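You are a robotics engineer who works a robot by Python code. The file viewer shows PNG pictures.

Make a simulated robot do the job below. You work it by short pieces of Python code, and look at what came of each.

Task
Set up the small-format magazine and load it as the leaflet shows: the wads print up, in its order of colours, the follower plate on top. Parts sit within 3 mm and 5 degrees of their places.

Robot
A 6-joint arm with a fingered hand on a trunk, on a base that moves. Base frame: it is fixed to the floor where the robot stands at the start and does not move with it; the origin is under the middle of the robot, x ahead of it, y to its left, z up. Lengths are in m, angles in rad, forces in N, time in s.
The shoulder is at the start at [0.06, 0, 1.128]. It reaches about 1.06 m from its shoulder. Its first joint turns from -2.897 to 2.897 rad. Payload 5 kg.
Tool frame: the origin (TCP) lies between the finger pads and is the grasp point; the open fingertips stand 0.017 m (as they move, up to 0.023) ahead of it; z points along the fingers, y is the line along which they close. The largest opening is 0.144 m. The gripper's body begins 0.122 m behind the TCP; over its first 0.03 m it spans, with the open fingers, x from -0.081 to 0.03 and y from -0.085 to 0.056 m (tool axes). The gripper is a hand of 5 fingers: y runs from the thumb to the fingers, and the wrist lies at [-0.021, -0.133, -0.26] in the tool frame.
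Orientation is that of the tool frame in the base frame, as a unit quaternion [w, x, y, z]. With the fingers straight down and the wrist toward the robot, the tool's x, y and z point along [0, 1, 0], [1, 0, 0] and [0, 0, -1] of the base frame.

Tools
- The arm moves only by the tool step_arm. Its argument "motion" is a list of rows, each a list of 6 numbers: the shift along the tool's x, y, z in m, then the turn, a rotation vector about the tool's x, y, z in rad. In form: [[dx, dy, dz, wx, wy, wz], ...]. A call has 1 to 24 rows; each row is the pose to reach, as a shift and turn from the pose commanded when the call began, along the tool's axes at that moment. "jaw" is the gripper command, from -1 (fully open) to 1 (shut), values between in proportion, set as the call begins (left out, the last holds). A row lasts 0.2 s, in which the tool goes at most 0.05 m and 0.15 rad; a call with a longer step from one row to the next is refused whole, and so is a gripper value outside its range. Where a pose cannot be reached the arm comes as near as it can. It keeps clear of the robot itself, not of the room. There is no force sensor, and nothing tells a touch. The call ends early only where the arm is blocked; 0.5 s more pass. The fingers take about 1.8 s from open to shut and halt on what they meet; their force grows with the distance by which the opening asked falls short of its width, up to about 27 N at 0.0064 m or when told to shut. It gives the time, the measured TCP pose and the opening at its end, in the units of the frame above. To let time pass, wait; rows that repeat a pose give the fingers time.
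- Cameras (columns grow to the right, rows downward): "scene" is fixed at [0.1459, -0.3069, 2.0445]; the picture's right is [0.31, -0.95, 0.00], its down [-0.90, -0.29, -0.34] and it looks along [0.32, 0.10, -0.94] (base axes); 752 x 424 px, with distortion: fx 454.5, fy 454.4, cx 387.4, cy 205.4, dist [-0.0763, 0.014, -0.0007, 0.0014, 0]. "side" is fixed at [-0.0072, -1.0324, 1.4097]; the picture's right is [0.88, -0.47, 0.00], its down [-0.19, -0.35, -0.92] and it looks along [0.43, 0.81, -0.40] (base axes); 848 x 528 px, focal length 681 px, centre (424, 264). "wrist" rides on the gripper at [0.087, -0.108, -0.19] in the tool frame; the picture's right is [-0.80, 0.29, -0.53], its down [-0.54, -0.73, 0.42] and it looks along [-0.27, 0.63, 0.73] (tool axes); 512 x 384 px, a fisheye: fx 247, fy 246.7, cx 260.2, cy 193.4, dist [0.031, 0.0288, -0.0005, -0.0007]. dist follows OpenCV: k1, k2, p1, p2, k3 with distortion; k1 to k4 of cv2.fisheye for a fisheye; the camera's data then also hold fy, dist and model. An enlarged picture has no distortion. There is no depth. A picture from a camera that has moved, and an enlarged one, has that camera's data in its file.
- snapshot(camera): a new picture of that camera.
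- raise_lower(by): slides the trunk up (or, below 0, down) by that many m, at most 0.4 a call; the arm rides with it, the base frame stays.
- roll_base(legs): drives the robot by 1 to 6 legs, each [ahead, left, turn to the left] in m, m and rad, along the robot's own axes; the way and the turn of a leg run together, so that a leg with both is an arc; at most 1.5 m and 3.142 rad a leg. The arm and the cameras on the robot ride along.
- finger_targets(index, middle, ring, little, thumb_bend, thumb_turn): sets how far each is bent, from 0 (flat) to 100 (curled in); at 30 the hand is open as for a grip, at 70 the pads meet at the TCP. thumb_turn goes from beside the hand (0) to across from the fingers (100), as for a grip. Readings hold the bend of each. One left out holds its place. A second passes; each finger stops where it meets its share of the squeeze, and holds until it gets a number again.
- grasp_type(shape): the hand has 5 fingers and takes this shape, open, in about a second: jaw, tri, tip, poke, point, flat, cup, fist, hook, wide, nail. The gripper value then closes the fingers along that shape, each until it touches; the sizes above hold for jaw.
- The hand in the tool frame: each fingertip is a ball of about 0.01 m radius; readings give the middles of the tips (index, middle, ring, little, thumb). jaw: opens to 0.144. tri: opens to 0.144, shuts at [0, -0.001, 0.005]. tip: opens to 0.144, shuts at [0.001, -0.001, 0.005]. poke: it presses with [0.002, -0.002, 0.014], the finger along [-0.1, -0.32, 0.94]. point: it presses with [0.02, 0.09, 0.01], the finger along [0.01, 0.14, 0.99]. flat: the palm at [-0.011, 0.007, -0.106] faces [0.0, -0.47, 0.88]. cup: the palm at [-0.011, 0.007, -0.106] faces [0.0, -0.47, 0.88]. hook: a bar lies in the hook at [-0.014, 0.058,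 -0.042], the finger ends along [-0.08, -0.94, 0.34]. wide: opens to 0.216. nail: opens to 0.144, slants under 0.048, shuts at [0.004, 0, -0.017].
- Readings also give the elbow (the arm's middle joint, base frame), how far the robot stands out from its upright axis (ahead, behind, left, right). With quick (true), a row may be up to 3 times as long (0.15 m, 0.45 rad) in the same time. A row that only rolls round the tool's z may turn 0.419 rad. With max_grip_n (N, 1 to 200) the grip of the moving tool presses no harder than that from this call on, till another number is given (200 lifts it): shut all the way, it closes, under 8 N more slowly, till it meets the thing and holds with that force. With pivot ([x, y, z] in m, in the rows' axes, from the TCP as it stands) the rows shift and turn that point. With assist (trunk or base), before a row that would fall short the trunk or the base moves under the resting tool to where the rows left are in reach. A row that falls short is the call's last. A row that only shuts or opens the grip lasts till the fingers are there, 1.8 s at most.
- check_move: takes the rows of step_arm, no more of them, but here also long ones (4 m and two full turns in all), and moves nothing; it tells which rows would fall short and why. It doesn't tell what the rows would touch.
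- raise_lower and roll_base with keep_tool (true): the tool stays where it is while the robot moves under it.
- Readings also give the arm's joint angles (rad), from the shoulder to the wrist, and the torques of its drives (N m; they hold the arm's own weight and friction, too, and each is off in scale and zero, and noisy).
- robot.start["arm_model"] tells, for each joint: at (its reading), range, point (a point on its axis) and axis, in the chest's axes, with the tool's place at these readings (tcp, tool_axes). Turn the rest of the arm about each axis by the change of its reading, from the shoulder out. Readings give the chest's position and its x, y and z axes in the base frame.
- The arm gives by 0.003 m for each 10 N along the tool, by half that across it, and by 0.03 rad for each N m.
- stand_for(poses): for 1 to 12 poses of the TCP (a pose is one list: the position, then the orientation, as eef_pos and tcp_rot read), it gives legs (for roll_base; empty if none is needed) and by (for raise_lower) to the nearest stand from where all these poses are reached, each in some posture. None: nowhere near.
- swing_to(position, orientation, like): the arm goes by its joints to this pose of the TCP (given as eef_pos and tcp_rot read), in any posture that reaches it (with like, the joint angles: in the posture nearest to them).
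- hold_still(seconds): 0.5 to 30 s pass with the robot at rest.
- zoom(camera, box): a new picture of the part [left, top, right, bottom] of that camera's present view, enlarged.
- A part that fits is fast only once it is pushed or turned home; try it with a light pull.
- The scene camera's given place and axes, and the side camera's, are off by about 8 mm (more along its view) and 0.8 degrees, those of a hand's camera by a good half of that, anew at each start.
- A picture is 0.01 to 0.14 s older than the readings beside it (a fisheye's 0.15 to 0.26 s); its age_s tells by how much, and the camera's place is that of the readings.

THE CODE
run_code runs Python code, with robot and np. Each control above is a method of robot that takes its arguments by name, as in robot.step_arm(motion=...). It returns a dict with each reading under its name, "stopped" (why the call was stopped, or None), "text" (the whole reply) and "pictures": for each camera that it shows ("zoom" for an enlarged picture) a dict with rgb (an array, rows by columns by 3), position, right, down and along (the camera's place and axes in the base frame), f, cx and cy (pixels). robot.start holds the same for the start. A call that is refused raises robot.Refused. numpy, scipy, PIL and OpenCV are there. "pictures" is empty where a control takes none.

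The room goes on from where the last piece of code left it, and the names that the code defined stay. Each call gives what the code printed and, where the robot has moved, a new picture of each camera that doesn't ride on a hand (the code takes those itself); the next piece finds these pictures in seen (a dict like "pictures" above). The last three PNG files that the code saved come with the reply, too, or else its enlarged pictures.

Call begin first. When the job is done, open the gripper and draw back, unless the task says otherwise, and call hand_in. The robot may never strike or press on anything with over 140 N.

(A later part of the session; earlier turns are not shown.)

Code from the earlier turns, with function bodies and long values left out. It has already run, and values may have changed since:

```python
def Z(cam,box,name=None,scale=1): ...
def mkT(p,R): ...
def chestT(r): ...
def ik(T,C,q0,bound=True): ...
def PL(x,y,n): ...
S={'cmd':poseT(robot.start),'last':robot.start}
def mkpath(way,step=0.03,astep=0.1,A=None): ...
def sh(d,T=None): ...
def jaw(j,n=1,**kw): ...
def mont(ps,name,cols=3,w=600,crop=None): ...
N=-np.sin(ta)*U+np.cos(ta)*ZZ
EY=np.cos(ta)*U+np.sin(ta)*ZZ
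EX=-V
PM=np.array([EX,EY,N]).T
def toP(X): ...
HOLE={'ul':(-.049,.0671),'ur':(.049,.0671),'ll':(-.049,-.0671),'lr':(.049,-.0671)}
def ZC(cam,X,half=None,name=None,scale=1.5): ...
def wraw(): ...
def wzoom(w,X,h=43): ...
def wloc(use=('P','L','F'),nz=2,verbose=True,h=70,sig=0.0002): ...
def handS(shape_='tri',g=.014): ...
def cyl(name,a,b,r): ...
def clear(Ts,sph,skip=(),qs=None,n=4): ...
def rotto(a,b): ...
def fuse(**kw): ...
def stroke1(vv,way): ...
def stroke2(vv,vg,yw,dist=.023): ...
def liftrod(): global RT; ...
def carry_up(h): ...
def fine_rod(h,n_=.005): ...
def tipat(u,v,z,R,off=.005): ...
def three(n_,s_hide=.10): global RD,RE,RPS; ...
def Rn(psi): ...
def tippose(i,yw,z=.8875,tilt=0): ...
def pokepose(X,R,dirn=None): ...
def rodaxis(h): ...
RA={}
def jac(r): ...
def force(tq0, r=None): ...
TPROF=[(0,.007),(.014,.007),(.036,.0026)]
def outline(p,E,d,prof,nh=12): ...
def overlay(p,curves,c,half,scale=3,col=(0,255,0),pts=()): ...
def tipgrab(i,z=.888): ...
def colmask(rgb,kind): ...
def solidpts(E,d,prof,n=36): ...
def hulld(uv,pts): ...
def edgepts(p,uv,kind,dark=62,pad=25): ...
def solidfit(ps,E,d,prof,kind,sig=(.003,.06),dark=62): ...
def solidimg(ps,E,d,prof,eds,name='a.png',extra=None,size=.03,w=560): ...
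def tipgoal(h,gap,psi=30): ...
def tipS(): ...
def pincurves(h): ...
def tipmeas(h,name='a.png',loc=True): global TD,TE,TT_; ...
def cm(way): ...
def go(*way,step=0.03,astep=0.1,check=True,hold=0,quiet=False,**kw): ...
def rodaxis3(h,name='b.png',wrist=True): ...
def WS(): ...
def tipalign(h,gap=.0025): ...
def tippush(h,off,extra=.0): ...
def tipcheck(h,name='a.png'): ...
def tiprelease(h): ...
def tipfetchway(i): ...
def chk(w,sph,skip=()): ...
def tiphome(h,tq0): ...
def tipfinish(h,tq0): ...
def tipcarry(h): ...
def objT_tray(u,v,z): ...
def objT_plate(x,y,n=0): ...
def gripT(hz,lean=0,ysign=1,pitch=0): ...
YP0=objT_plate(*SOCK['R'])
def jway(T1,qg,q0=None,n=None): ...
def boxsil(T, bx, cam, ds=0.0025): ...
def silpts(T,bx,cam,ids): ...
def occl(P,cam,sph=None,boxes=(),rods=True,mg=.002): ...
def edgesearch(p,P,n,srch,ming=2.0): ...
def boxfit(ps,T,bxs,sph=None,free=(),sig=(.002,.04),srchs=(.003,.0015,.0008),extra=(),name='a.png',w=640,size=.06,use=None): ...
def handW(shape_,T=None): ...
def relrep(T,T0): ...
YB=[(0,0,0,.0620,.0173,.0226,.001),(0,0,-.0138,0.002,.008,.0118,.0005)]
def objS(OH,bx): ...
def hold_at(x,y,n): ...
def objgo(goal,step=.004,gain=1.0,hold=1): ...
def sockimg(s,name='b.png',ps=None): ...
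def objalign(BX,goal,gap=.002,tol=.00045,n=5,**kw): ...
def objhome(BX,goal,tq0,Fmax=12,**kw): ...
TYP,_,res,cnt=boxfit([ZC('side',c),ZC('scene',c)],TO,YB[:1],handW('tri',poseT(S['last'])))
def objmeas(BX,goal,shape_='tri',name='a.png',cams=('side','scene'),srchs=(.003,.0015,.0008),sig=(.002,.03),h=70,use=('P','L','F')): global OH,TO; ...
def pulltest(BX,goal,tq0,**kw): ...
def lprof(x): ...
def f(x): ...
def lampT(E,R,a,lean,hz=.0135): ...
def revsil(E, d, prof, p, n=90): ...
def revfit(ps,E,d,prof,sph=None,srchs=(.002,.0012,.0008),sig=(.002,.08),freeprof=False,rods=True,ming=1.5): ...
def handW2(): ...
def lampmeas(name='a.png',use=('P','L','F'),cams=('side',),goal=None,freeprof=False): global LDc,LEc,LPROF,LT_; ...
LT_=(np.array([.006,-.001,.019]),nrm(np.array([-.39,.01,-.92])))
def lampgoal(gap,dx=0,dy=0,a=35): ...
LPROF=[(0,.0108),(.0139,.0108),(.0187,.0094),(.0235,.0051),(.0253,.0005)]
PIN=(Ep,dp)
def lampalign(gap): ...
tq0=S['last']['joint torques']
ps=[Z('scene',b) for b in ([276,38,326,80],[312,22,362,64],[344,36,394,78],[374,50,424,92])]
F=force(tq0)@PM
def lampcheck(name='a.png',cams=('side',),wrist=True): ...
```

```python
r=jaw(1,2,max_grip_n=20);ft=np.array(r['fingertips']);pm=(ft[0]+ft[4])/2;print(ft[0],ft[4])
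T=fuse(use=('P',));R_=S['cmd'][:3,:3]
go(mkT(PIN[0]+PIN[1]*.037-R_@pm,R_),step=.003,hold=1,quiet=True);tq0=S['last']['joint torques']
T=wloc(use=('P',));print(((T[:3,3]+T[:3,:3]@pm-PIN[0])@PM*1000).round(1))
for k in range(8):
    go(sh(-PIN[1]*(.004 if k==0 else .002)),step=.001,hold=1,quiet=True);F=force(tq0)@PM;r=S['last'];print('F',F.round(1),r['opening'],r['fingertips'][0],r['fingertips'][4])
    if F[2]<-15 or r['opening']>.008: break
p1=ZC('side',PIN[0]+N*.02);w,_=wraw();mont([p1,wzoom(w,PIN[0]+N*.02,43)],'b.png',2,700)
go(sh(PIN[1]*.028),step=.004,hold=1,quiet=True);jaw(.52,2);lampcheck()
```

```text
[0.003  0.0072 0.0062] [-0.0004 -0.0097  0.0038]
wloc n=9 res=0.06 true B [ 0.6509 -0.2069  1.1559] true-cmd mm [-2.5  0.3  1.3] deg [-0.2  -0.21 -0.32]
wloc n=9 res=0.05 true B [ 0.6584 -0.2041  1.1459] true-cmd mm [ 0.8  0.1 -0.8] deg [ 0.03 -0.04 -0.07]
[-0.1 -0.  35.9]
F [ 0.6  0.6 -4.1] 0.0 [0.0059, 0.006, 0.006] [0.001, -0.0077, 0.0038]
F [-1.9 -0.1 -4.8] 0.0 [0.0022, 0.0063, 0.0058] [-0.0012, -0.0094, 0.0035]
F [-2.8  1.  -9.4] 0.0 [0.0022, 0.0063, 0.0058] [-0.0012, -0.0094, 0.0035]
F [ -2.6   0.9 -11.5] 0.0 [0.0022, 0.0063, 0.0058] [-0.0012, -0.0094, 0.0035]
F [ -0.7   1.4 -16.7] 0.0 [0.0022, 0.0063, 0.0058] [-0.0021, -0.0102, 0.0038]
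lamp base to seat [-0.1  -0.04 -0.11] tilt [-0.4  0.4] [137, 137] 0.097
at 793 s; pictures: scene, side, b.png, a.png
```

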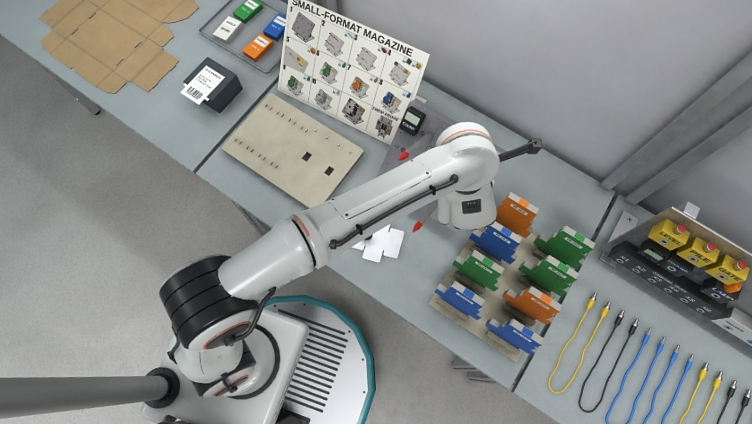

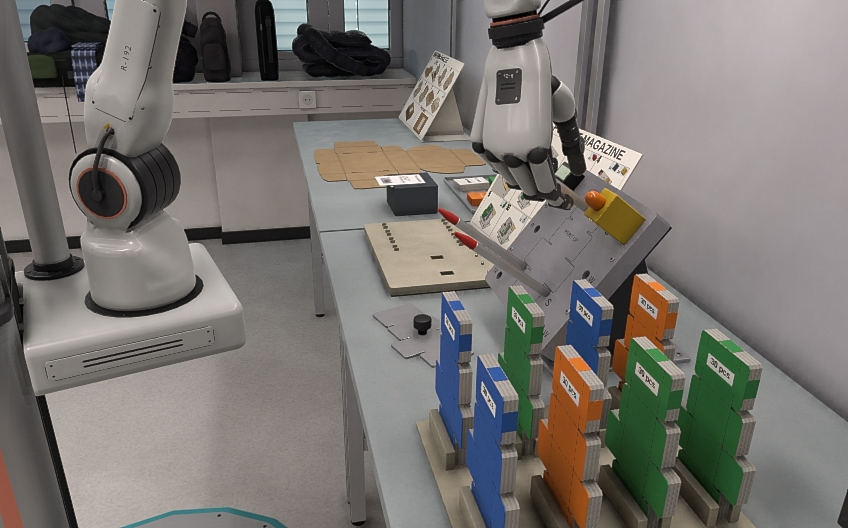

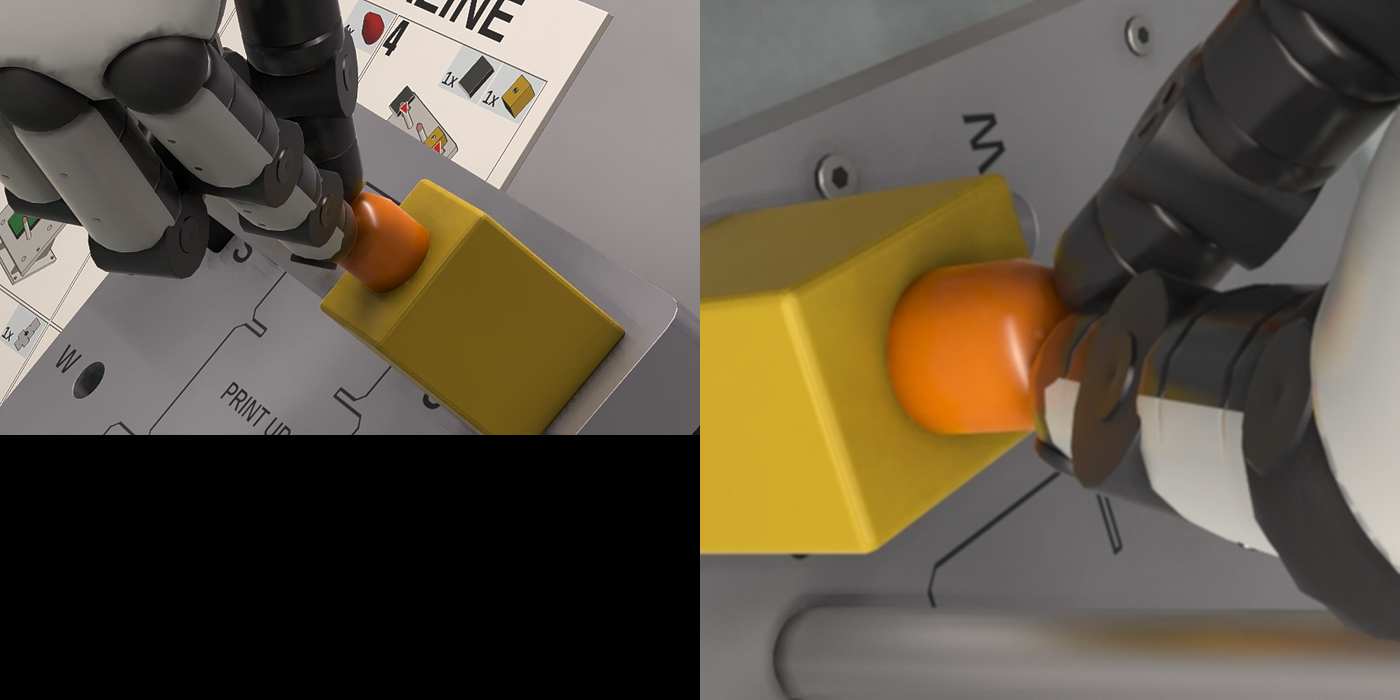

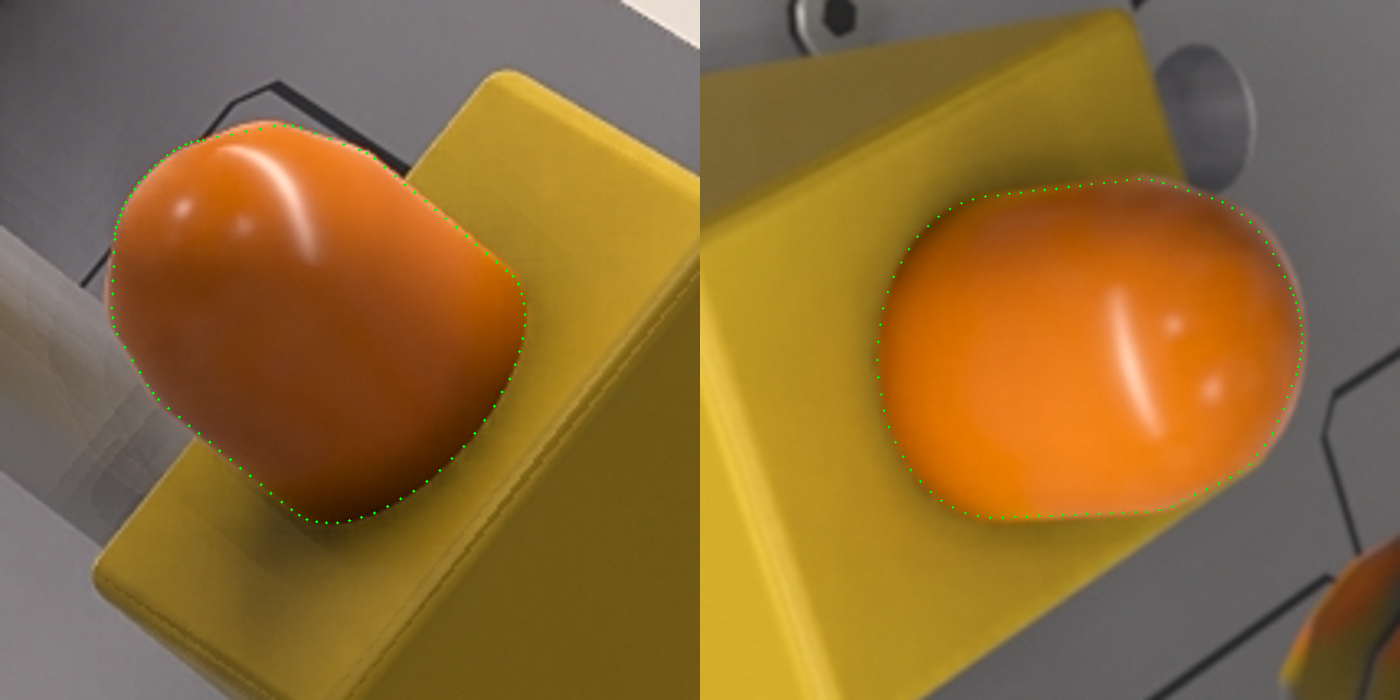

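```python
for a in (20,35,50,65,80,95):
    T_=lampT(PIN[0],PM,a,22);q,e=ik(T_,chestT(S['last']),S['last']['joint angles'])
    print(a,q.round(2),round(e,4),[(c[0],float(c[1])) for c in clear([sh(N*k,T_) for k in (0,.015,.03)],handS('tip',.034),('yellowP',),n=2)])
def lampgrip(a):
    G_=lampT(PIN[0],PM,a,22,.0148);G_=sh(-G_[:3,:3]@np.array([.001,-.0005,0]),G_)
    go(sh(N*.004,G_),step=.008,astep=.08,hold=1,quiet=True);fuse(use=('P',),verbose=False);go(G_,step=.002,hold=1,quiet=True)
    jaw(1,2,max_grip_n=8);T=wloc(use=('P',),verbose=False)
    global LT_;LT_=(T[:3,:3].T@(PIN[0]-T[:3,3]),T[:3,:3].T@PIN[1]);return lampmeas(use=('P',),goal=PIN)
off=lampgrip(35);tq0=S['last']['joint torques']
for st in (.0015,.0015):
    go(sh(PIN[1]*st),step=.001,hold=1,quiet=True);F=force(tq0)@PM;print('F',F.round(1),S['last']['opening']);off=lampmeas(use=('P',),goal=PIN)
    if F[2]>4.5 or off[2]>.0012 or LT_[0][2]>.0215: break
```

```text
20 [ 0.72  0.36  0.    1.39 -0.28  1.5   1.7 ] 0.0 [('Tur', 12.2), ('Rur', 14.2)]
35 [ 0.65  0.32  0.    1.45 -0.42  1.38  1.68] 0.0 [('Tur', 17.6), ('Rur', 20.9)]
50 [ 0.59  0.27  0.    1.54 -0.57  1.25  1.68] 0.0 [('Tur', 19.8), ('Rur', 25.4)]
65 [ 0.53  0.21  0.    1.64 -0.73  1.1   1.72] 0.0 [('Rur', 18.6), ('Tur', 21.7)]
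80 [ 0.48  0.16  0.    1.76 -0.93  0.96  1.79] 0.0 [('Rur', 11.6), ('Tur', 19.1)]
95 [ 0.44  0.12  0.    1.88 -1.19  0.83  1.92] 0.0 [('Rur', 1.6), ('Tur', 7.0)]
lamp in tool [ 0.0057 -0.0005  0.0191] [-0.358 -0.011 -0.934] [72, 96] 0.076
   base to seat [ 0.08 -0.15  0.  ] tilt [0.4 0.7]
F [0.3 0.1 2.3] 0.0176
lamp in tool [ 0.0062 -0.0012  0.0199] [-0.368  0.004 -0.93 ] [69, 94] 0.077
   base to seat [-0.12 -0.1  -0.09] tilt [ 0.4 -0.3]
F [ 1.  -0.2  3. ] 0.0173
lamp in tool [ 0.0065 -0.0009  0.0201] [-0.355 -0.011 -0.935] [72, 94] 0.065
   base to seat [ 0.01 -0.2  -0.01] tilt [0.5 0.8]
at 801 s; pictures: scene, side, a.png
```

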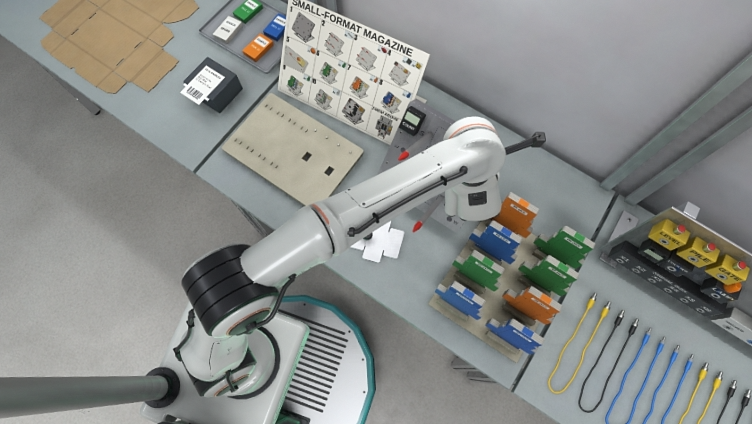

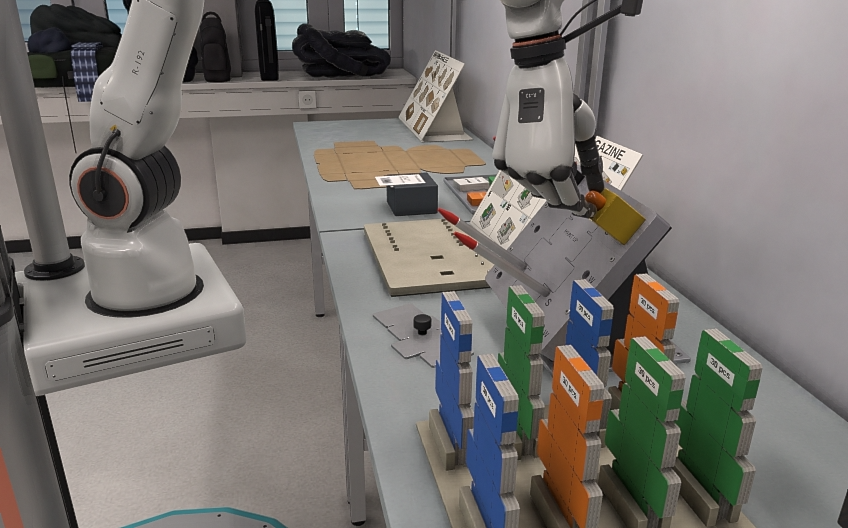

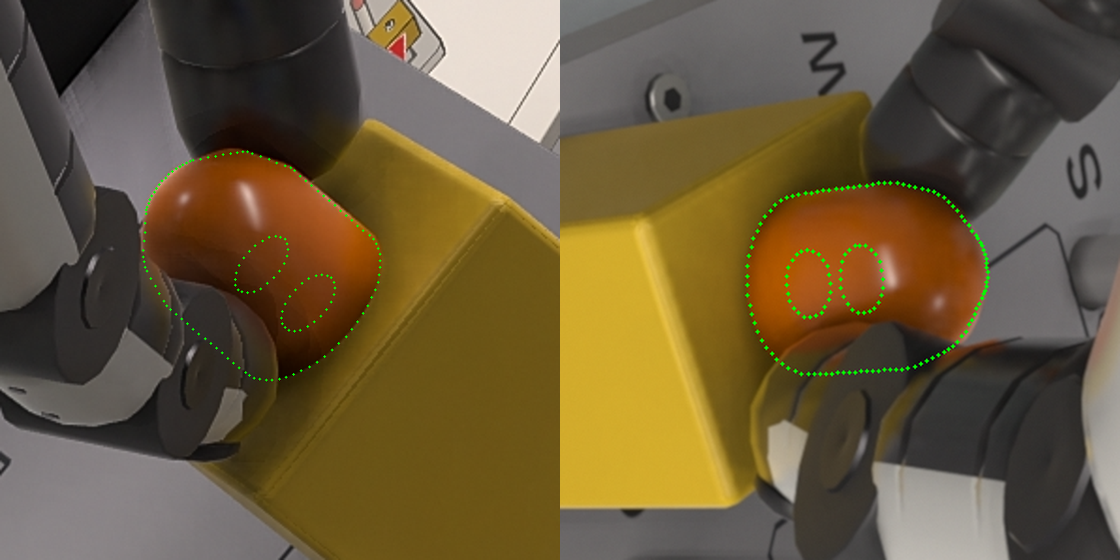

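```python
for st in (.0015,):
    go(sh(PIN[1]*st),step=.001,hold=1,quiet=True);F=force(tq0)@PM;print('F',F.round(1),S['last']['opening']);off=lampmeas('b.png',use=('P',),goal=PIN)
go(sh(-PIN[1]*.003),step=.001,quiet=True)
jaw(.5,2);go(sh(PIN[1]*.036+EX*.004),step=.006,hold=1,quiet=True);lampcheck()
c=YP0[:3,3]+N*.03;T2,_,res,cnt=boxfit([ZC('side',c),wzoom(S['w'],c,70)],TYP,YB[:1],handW2(),name=None);print(relrep(T2,YP0),res,cnt)
```

```text
F [ 0.2 -0.9 -1.9] 0.017
lamp in tool [ 0.0061 -0.0007  0.0202] [-0.356 -0.024 -0.934] [70, 94] 0.104
   base to seat [ 0.17 -0.3   3.45] tilt [0.  1.4]
lamp base to seat [-0.05 -0.29 -0.15] tilt [-0.4  0.3] [137, 136] 0.089
mm [ 0.32 -0.45  0.28] deg [-0.34 -0.62  1.86] 0.08353391848350333 [(0, 0, 97), (1, 0, 103)]
at 807 s; pictures: scene, side, b.png, a.png
```

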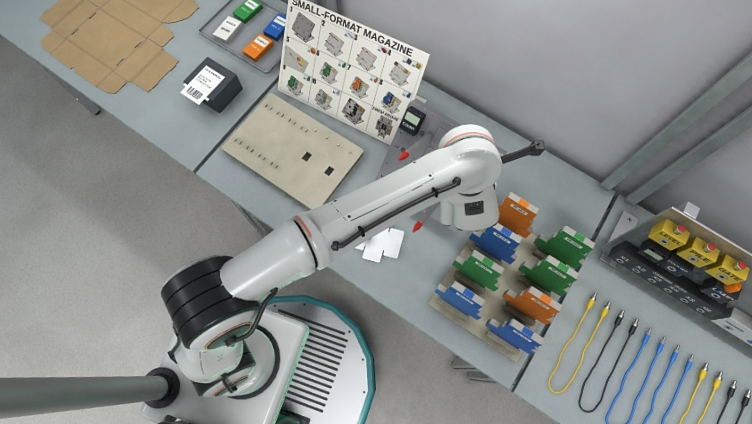

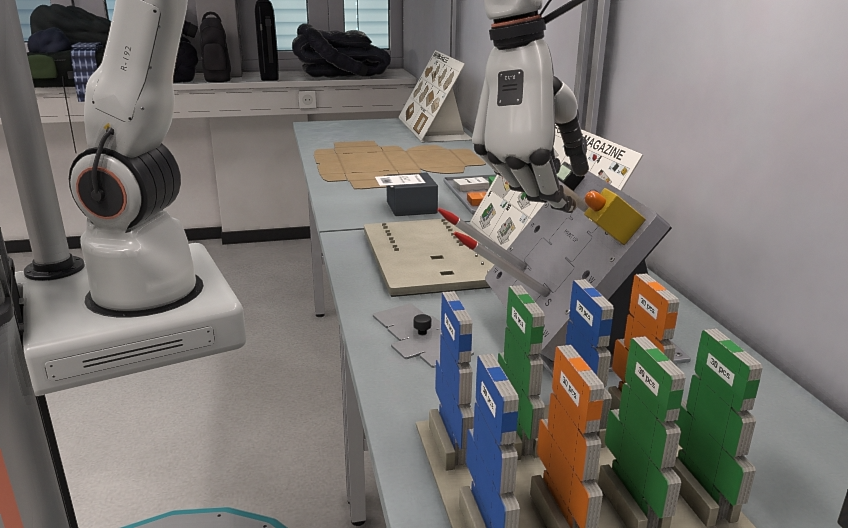

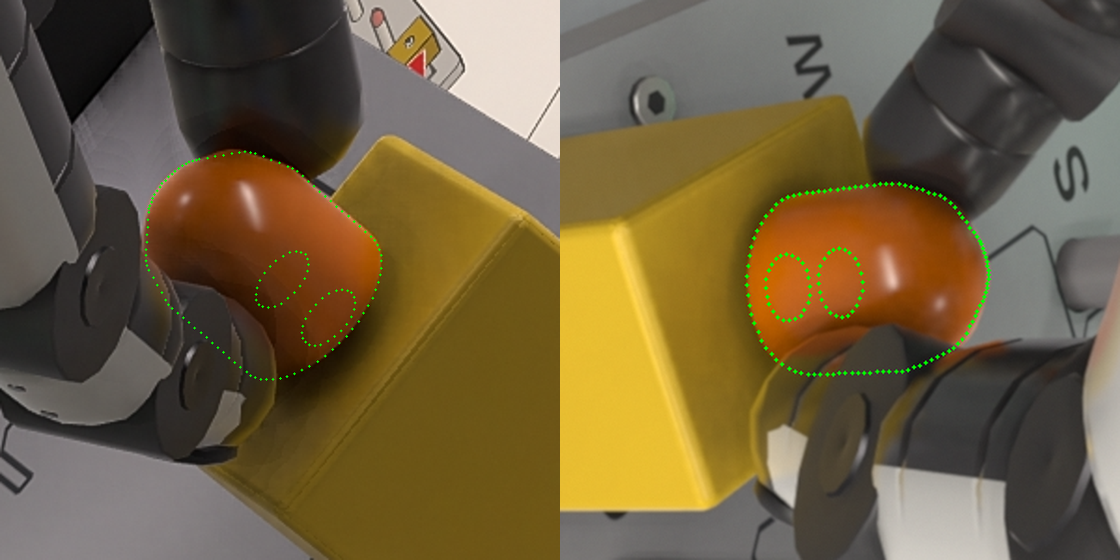

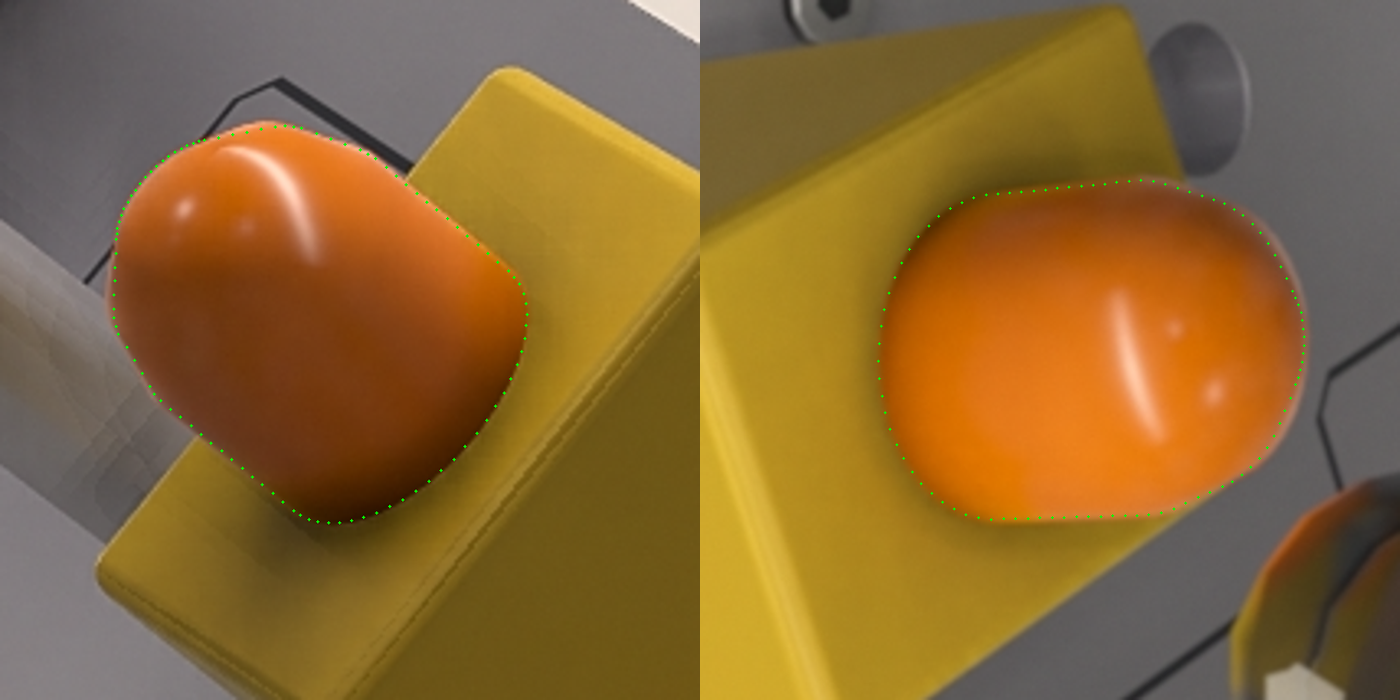

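```python
r=jaw(1,2,max_grip_n=20);ft=np.array(r['fingertips']);pm=(ft[0]+ft[4])/2
T=fuse(use=('P',));R_=S['cmd'][:3,:3]
go(mkT(PIN[0]+PIN[1]*.037-R_@pm,R_),step=.003,hold=1,quiet=True);tq0=S['last']['joint torques']
T=wloc(use=('P',));e=(T[:3,3]+T[:3,:3]@pm-PIN[0])@PM;print((e*1000).round(1))
for k in range(8):
    go(sh(-PIN[1]*(.004 if k==0 else .002)-(PM@np.r_[e[:2]*.7,0] if k==0 else 0)),step=.001,hold=1,quiet=True);F=force(tq0)@PM;r=S['last'];print('F',F.round(1),r['opening'])
    if F[2]<-14 or r['opening']>.008: break
go(sh(PIN[1]*.03),step=.004,hold=1,quiet=True);jaw(.6,2);lampcheck()
cyl('lampP',PIN[0]+N*.005,PIN[0]+N*.015,.011)
h='ur';TT_=(np.array([.0015,-.0015,.0195]),np.array([0,0,-1.]))
w=[sh(N*.06+EX*.005),mkT(PL(.10,.075,.225),S['cmd'][:3,:3]),tipgoal(h,.04),tipgoal(h,.0),tipgoal(h,-.0086)]
chk(w,handS('tip',.028),('Tur','Rur'));print(clear(mkpath(w[:3],.015,.06),handS('tip',.028)))
```

```text
wloc n=10 res=0.05 true B [ 0.6456 -0.2096  1.1562] true-cmd mm [-0.6 -1.5 -0.4] deg [-0.04 -0.16  0.02]
wloc n=9 res=0.06 true B [ 0.6561 -0.2039  1.1471] true-cmd mm [-0.2  0.4  1.1] deg [-0.03 -0.01 -0.08]
[-0.4  0.9 37.9]
F [-0.2 -0.1  0.1] 0.0
F [-0.9 -0.2 -3.1] 0.0
F [ 0.8  1.6 -6.1] 0.0
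F [-1.6 -0.1 -8.2] 0.0
F [ -1.6   2.1 -13.5] 0.0
F [ -3.3   2.9 -17.3] 0.0
lamp base to seat [-0.18 -0.03 -0.07] tilt [0.1 0.3] [137, 133] 0.103
reach True 19 19 [ 0.48 -0.12  0.    1.96 -0.58  1.07  2.4 ] min|q6| 1.07 max|q6| 1.54 min q4 1.55
    ('lampP', np.float64(33.5), 0, [0.0, -0.024, 0.004])
    ('yellowP', np.float64(53.7), 0, [0.001, 0.024, 0.006])
    ('Tlr', np.float64(61.8), 18, [-0.04, 0.048, -0.052])
    ('Tul', np.float64(65.7), 18, [0.0, -0.047, -0.028])
q2min -0.24 q7 1.52 2.4
[('Tur', np.float64(21.5), 14, [0.0, -0.024, 0.004]), ('Rur', np.float64(31.4), 0, [0.0, -0.024, 0.004]), ('lampP', np.float64(33.5), 0, [0.0, -0.024, 0.004]), ('yellowP', np.float64(53.7), 0, [0.001, 0.024, 0.006])]
at 823 s; pictures: scene, side, a.png
```

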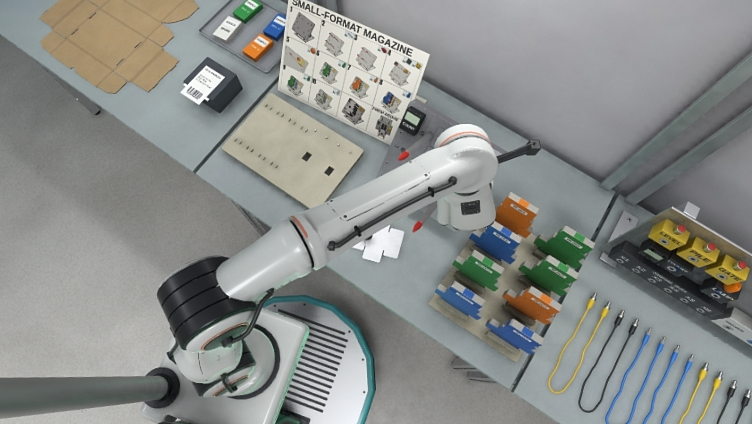

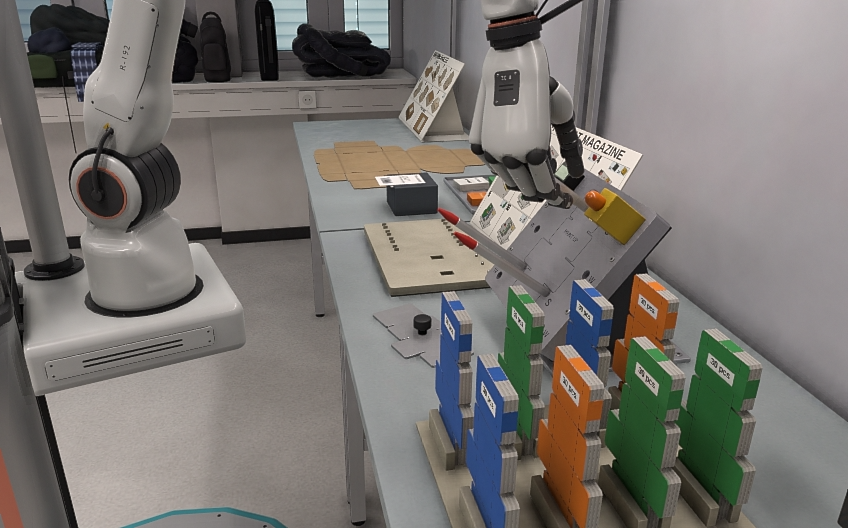

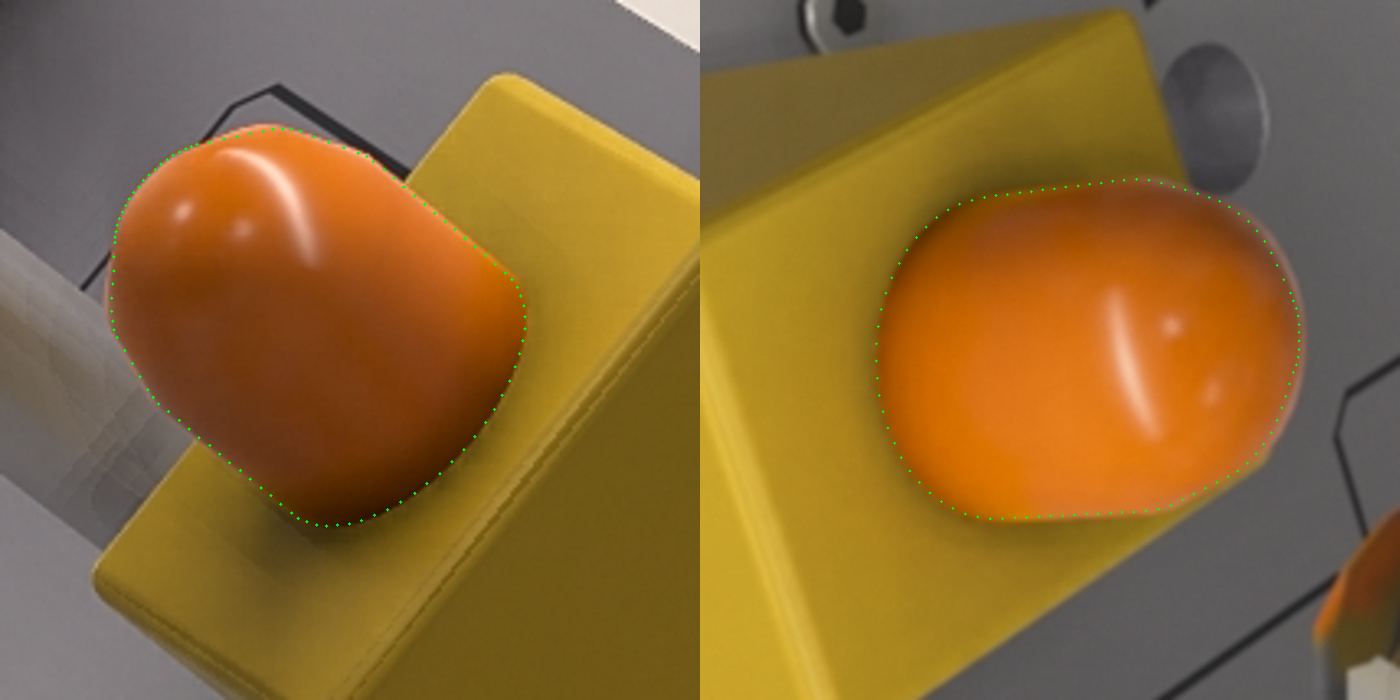

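```python
def tipm(h,name='a.png',cams=('side',),loc=True,guess=None):
    E0,d0=RA[h];E,d=guess or (E0+d0*.1742,d0)
    ps=[ZC(k,E+d*.01) for k in cams]
    if loc: wloc(use=('P',),verbose=False);ps.append(wzoom(S['w'],E+d*.012,43))
    E,d,pr,eds,res=revfit(ps,E,d,TPROF,handW2() if loc else None,rods=False,srchs=(.003,.0015,.0008),sig=(.003,.03))
    print(h,'tip base plate xyz',((toP(E)-np.r_[HOLE[h],.145])*1000).round(2),'tilt',np.degrees((d@PM)[:2]).round(1),[len(e[1]) for e in eds],round(res,3))
    if name: solidimg(ps,E,d,pr,eds,name)
    return E,d
go(*w[:3],step=.025,hold=1,quiet=True);fuse(use=('P',));g0=tipm(h,'b.png')
def rodgrip(h,dep=.007):
    E,d=g0;R=Rn(30);R=rotto(R@np.array([0,0,-1.]),d)@R;G_=mkT(E-d*dep-R@np.array([.001,-.0015,.0053]),R)
    print(clear(mkpath([G_],.01),handS('tip',.028),()))
    go(sh(d*.004,G_),step=.008,hold=1,quiet=True);fuse(use=('P',),verbose=False);go(G_,step=.002,hold=1,quiet=True);fuse(use=('P',))
    r=jaw(1,2,max_grip_n=9);print(r['opening'],r['fingertips'][0],r['fingertips'][4])
rodgrip(h);g1=tipm(h,guess=g0)
```

```text
wloc n=12 res=0.06 true B [ 0.5592 -0.1484  1.2004] true-cmd mm [-1.8  1.2  1.3] deg [ 0.04 -0.02  0.1 ]
ur tip base plate xyz [ 0.45 -3.46  0.05] tilt [ 0.4 -0.4] [161, 160] 0.095
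[('Rur', np.float64(2.3), 7, [0.0, -0.024, 0.004]), ('Tur', np.float64(2.5), 7, [-0.012, 0.012, -0.044]), ('Tlr', np.float64(54.4), 7, [-0.063, 0.048, -0.064]), ('Tul', np.float64(56.7), 7, [-0.059, 0.012, -0.066])]
wloc n=7 res=0.09 true B [ 0.617  -0.1495  1.1569] true-cmd mm [ 0.1  0.8 -0.6] deg [0.01 0.08 0.2 ]
0.0107 [0.0013, 0.0132, 0.0055] [0.0002, -0.0167, 0.0043]
ur tip base plate xyz [ 1.71 -4.01  0.02] tilt [ 1.  -1.4] [160, 151] 0.121
at 833 s; pictures: scene, side, b.png, a.png
```

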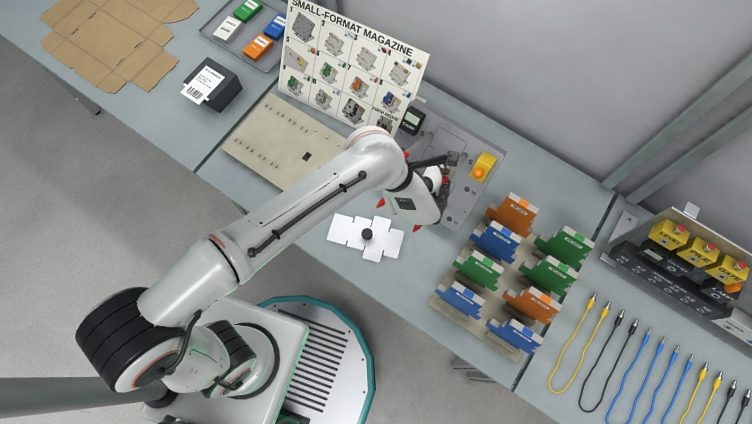

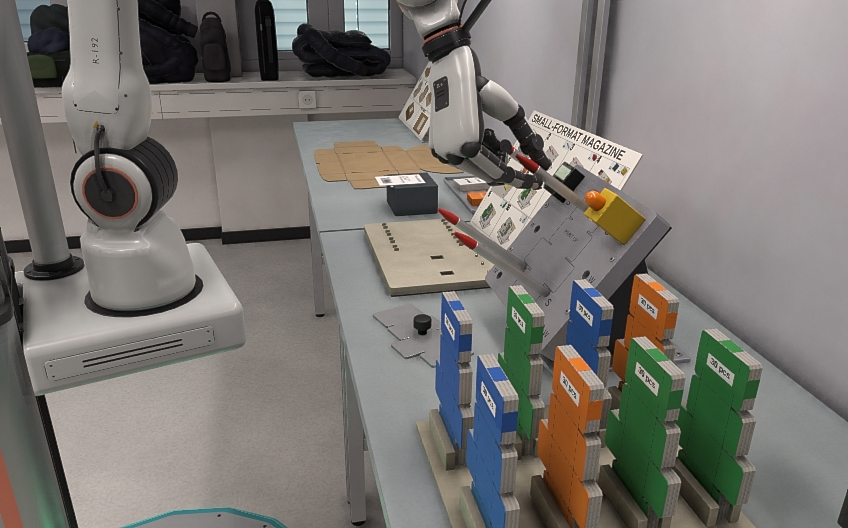

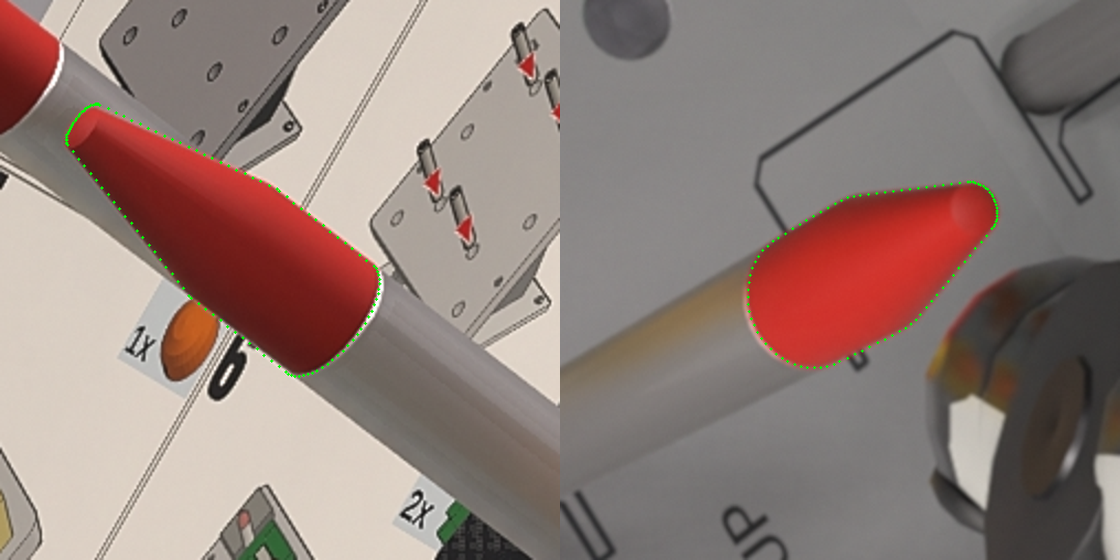

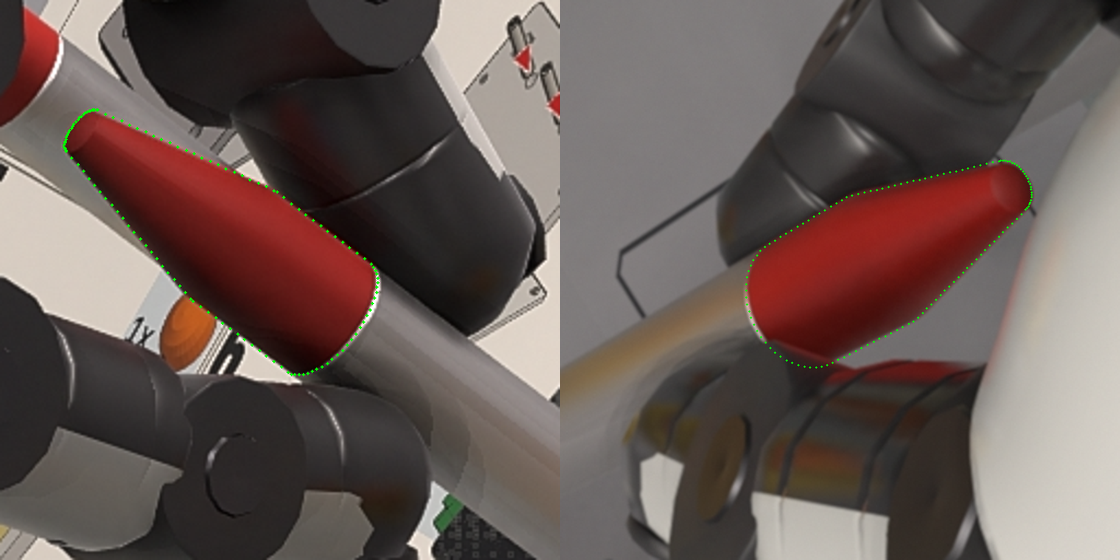

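```python
def recentre(g):
    e=toP(g[0])[:2]-np.array(HOLE[h]);return -PM@np.r_[e,0]
tq0=S['last']['joint torques']
go(sh(recentre(g1)*.8),step=.001,hold=1,quiet=True);print('F',(force(tq0)@PM).round(1));g1=tipm(h,guess=g1)
for k in range(3):
    go(sh(N*.001),step=.001,hold=1,quiet=True);F=force(tq0)@PM;print('F',F.round(1));g1=tipm(h,guess=g1)
    if F[2]>3 or toP(g1[0])[2]>.1462: break
```

```text
F [-0.7  1.4 -0.4]
ur tip base plate xyz [ 0.36 -1.51 -0.05] tilt [ 0.5 -0.7] [160, 155] 0.087
F [-1.   1.4  0.4]
ur tip base plate xyz [ 1.01 -0.47  0.87] tilt [ 0.8 -0.2] [161, 152] 0.094
F [-1.4  1.1  1.5]
ur tip base plate xyz [ 0.6  -0.8   1.72] tilt [0.7 0. ] [161, 150] 0.107
at 837 s; pictures: scene, side, a.png
```

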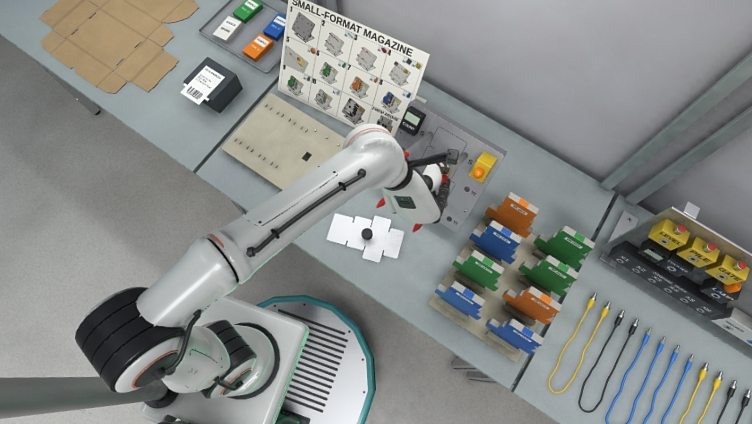

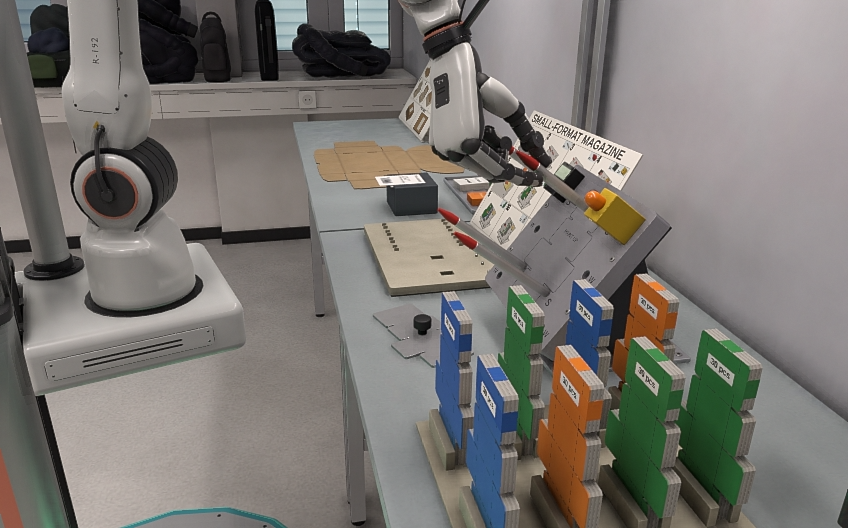

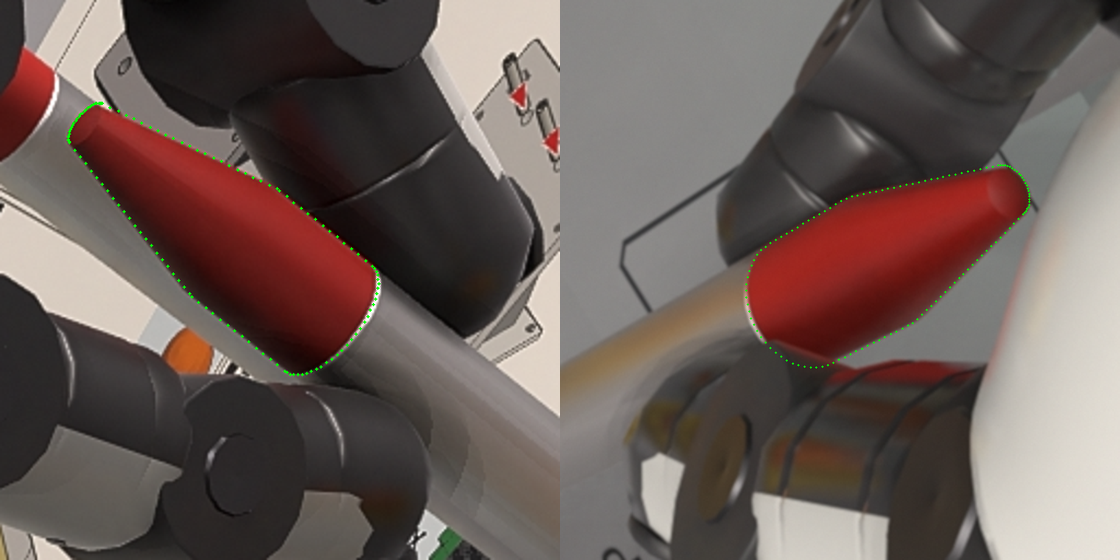

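```python
jaw(1,2,max_grip_n=16)
go(sh(recentre(g1)*.7-N*.002),step=.001,hold=1,quiet=True);g1=tipm(h,guess=g1)
for k in range(7):
    go(sh(-N*.002),step=.001,hold=1,quiet=True);F=force(tq0)@PM;print('F',F.round(1),S['last']['opening']);g1=tipm(h,guess=g1)
    T=S['T'];zt=(T[:3,:3].T@(g1[0]-T[:3,3]));print('    in tool',zt.round(4))
    if F[2]<-18 or zt[2]<-.007: break
```

```text
ur tip base plate xyz [-0.52 -0.9   0.68] tilt [ 0.4 -0.2] [162, 149] 0.095
F [-0.8  1.1  0.4] 0.0085
ur tip base plate xyz [-0.57 -0.57  0.19] tilt [ 0.6 -0.2] [161, 149] 0.113
    in tool [ 0.0023 -0.0005 -0.0027]
F [-0.8  1.9 -5.7] 0.0085
ur tip base plate xyz [-0.31 -0.47  0.  ] tilt [0.5 0. ] [160, 150] 0.116
    in tool [ 0.0022 -0.0003 -0.0029]
F [-0.8  1.6 -9.7] 0.0104
ur tip base plate xyz [-0.1  -0.02 -0.  ] tilt [0.5 0.4] [159, 153] 0.116
    in tool [ 0.0025 -0.0005 -0.0036]
F [ -1.7   1.6 -11.5] 0.0107
ur tip base plate xyz [-0.27  0.22 -0.04] tilt [0.4 0.5] [159, 154] 0.117
    in tool [ 0.0025 -0.0005 -0.0038]
F [ -1.    1.7 -15. ] 0.0108
ur tip base plate xyz [-0.42  0.28 -0.09] tilt [0.4 0.4] [159, 151] 0.114
    in tool [ 0.0025 -0.0006 -0.0042]
F [ 2.5  4.1 -6.4] 0.0111
ur tip base plate xyz [3.83 2.81 0.5 ] tilt [-9.   0.3] [99, 112] 0.147
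    in tool [ 0.0101 -0.0011 -0.0121]
at 847 s; pictures: scene, side, a.png
```

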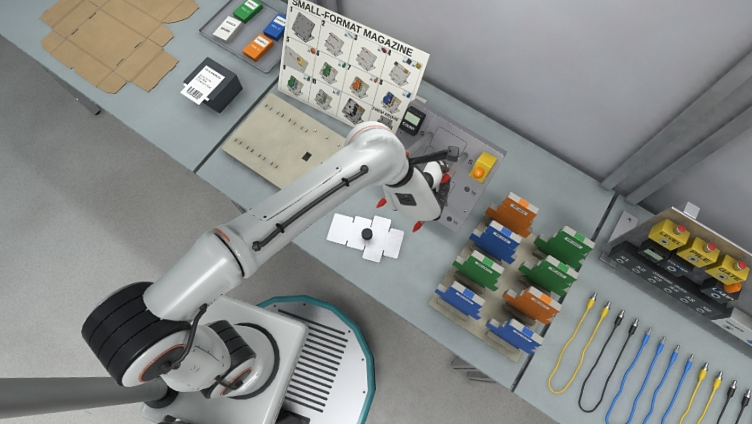

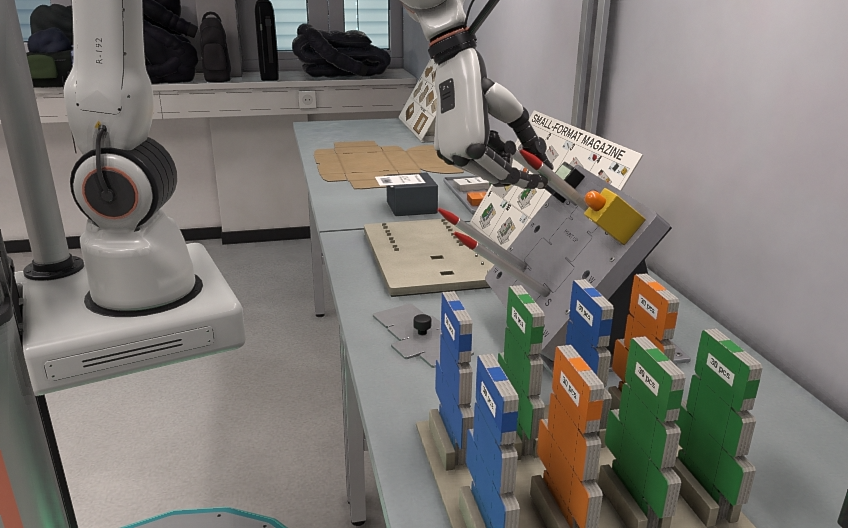

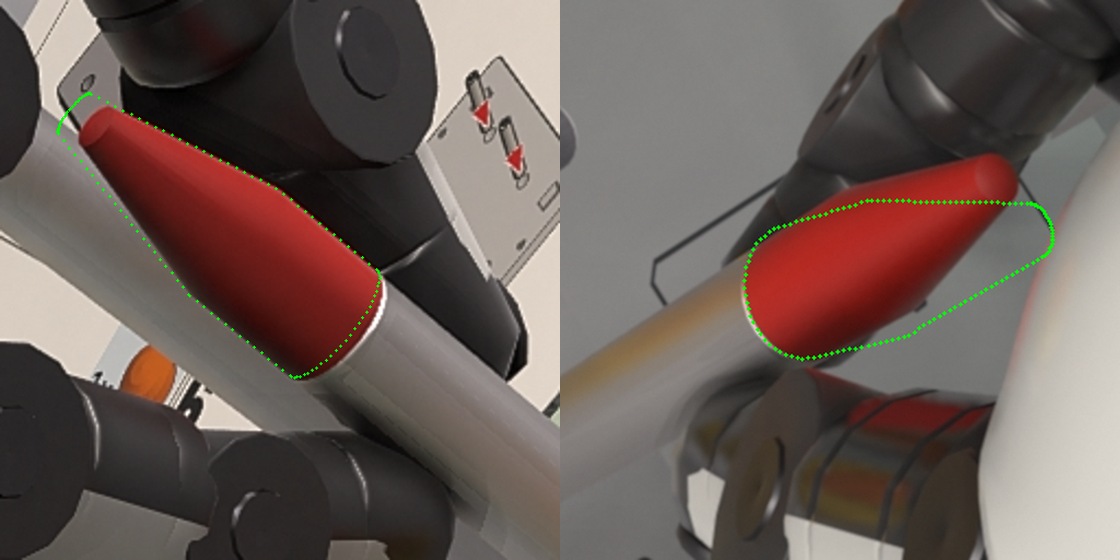

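```python
jaw(.58,2);go(sh(N*.012),step=.004,hold=1,quiet=True);fuse(use=('P',));g0=tipm(h,'b.png')
```

```text
wloc n=7 res=0.09 true B [ 0.6193 -0.1473  1.1605] true-cmd mm [0.1 1.  0.7] deg [0.03 0.05 0.05]
ur tip base plate xyz [ 0.55 -3.44  0.14] tilt [ 0.3 -0.4] [160, 161] 0.092
at 850 s; pictures: scene, side, b.png
```

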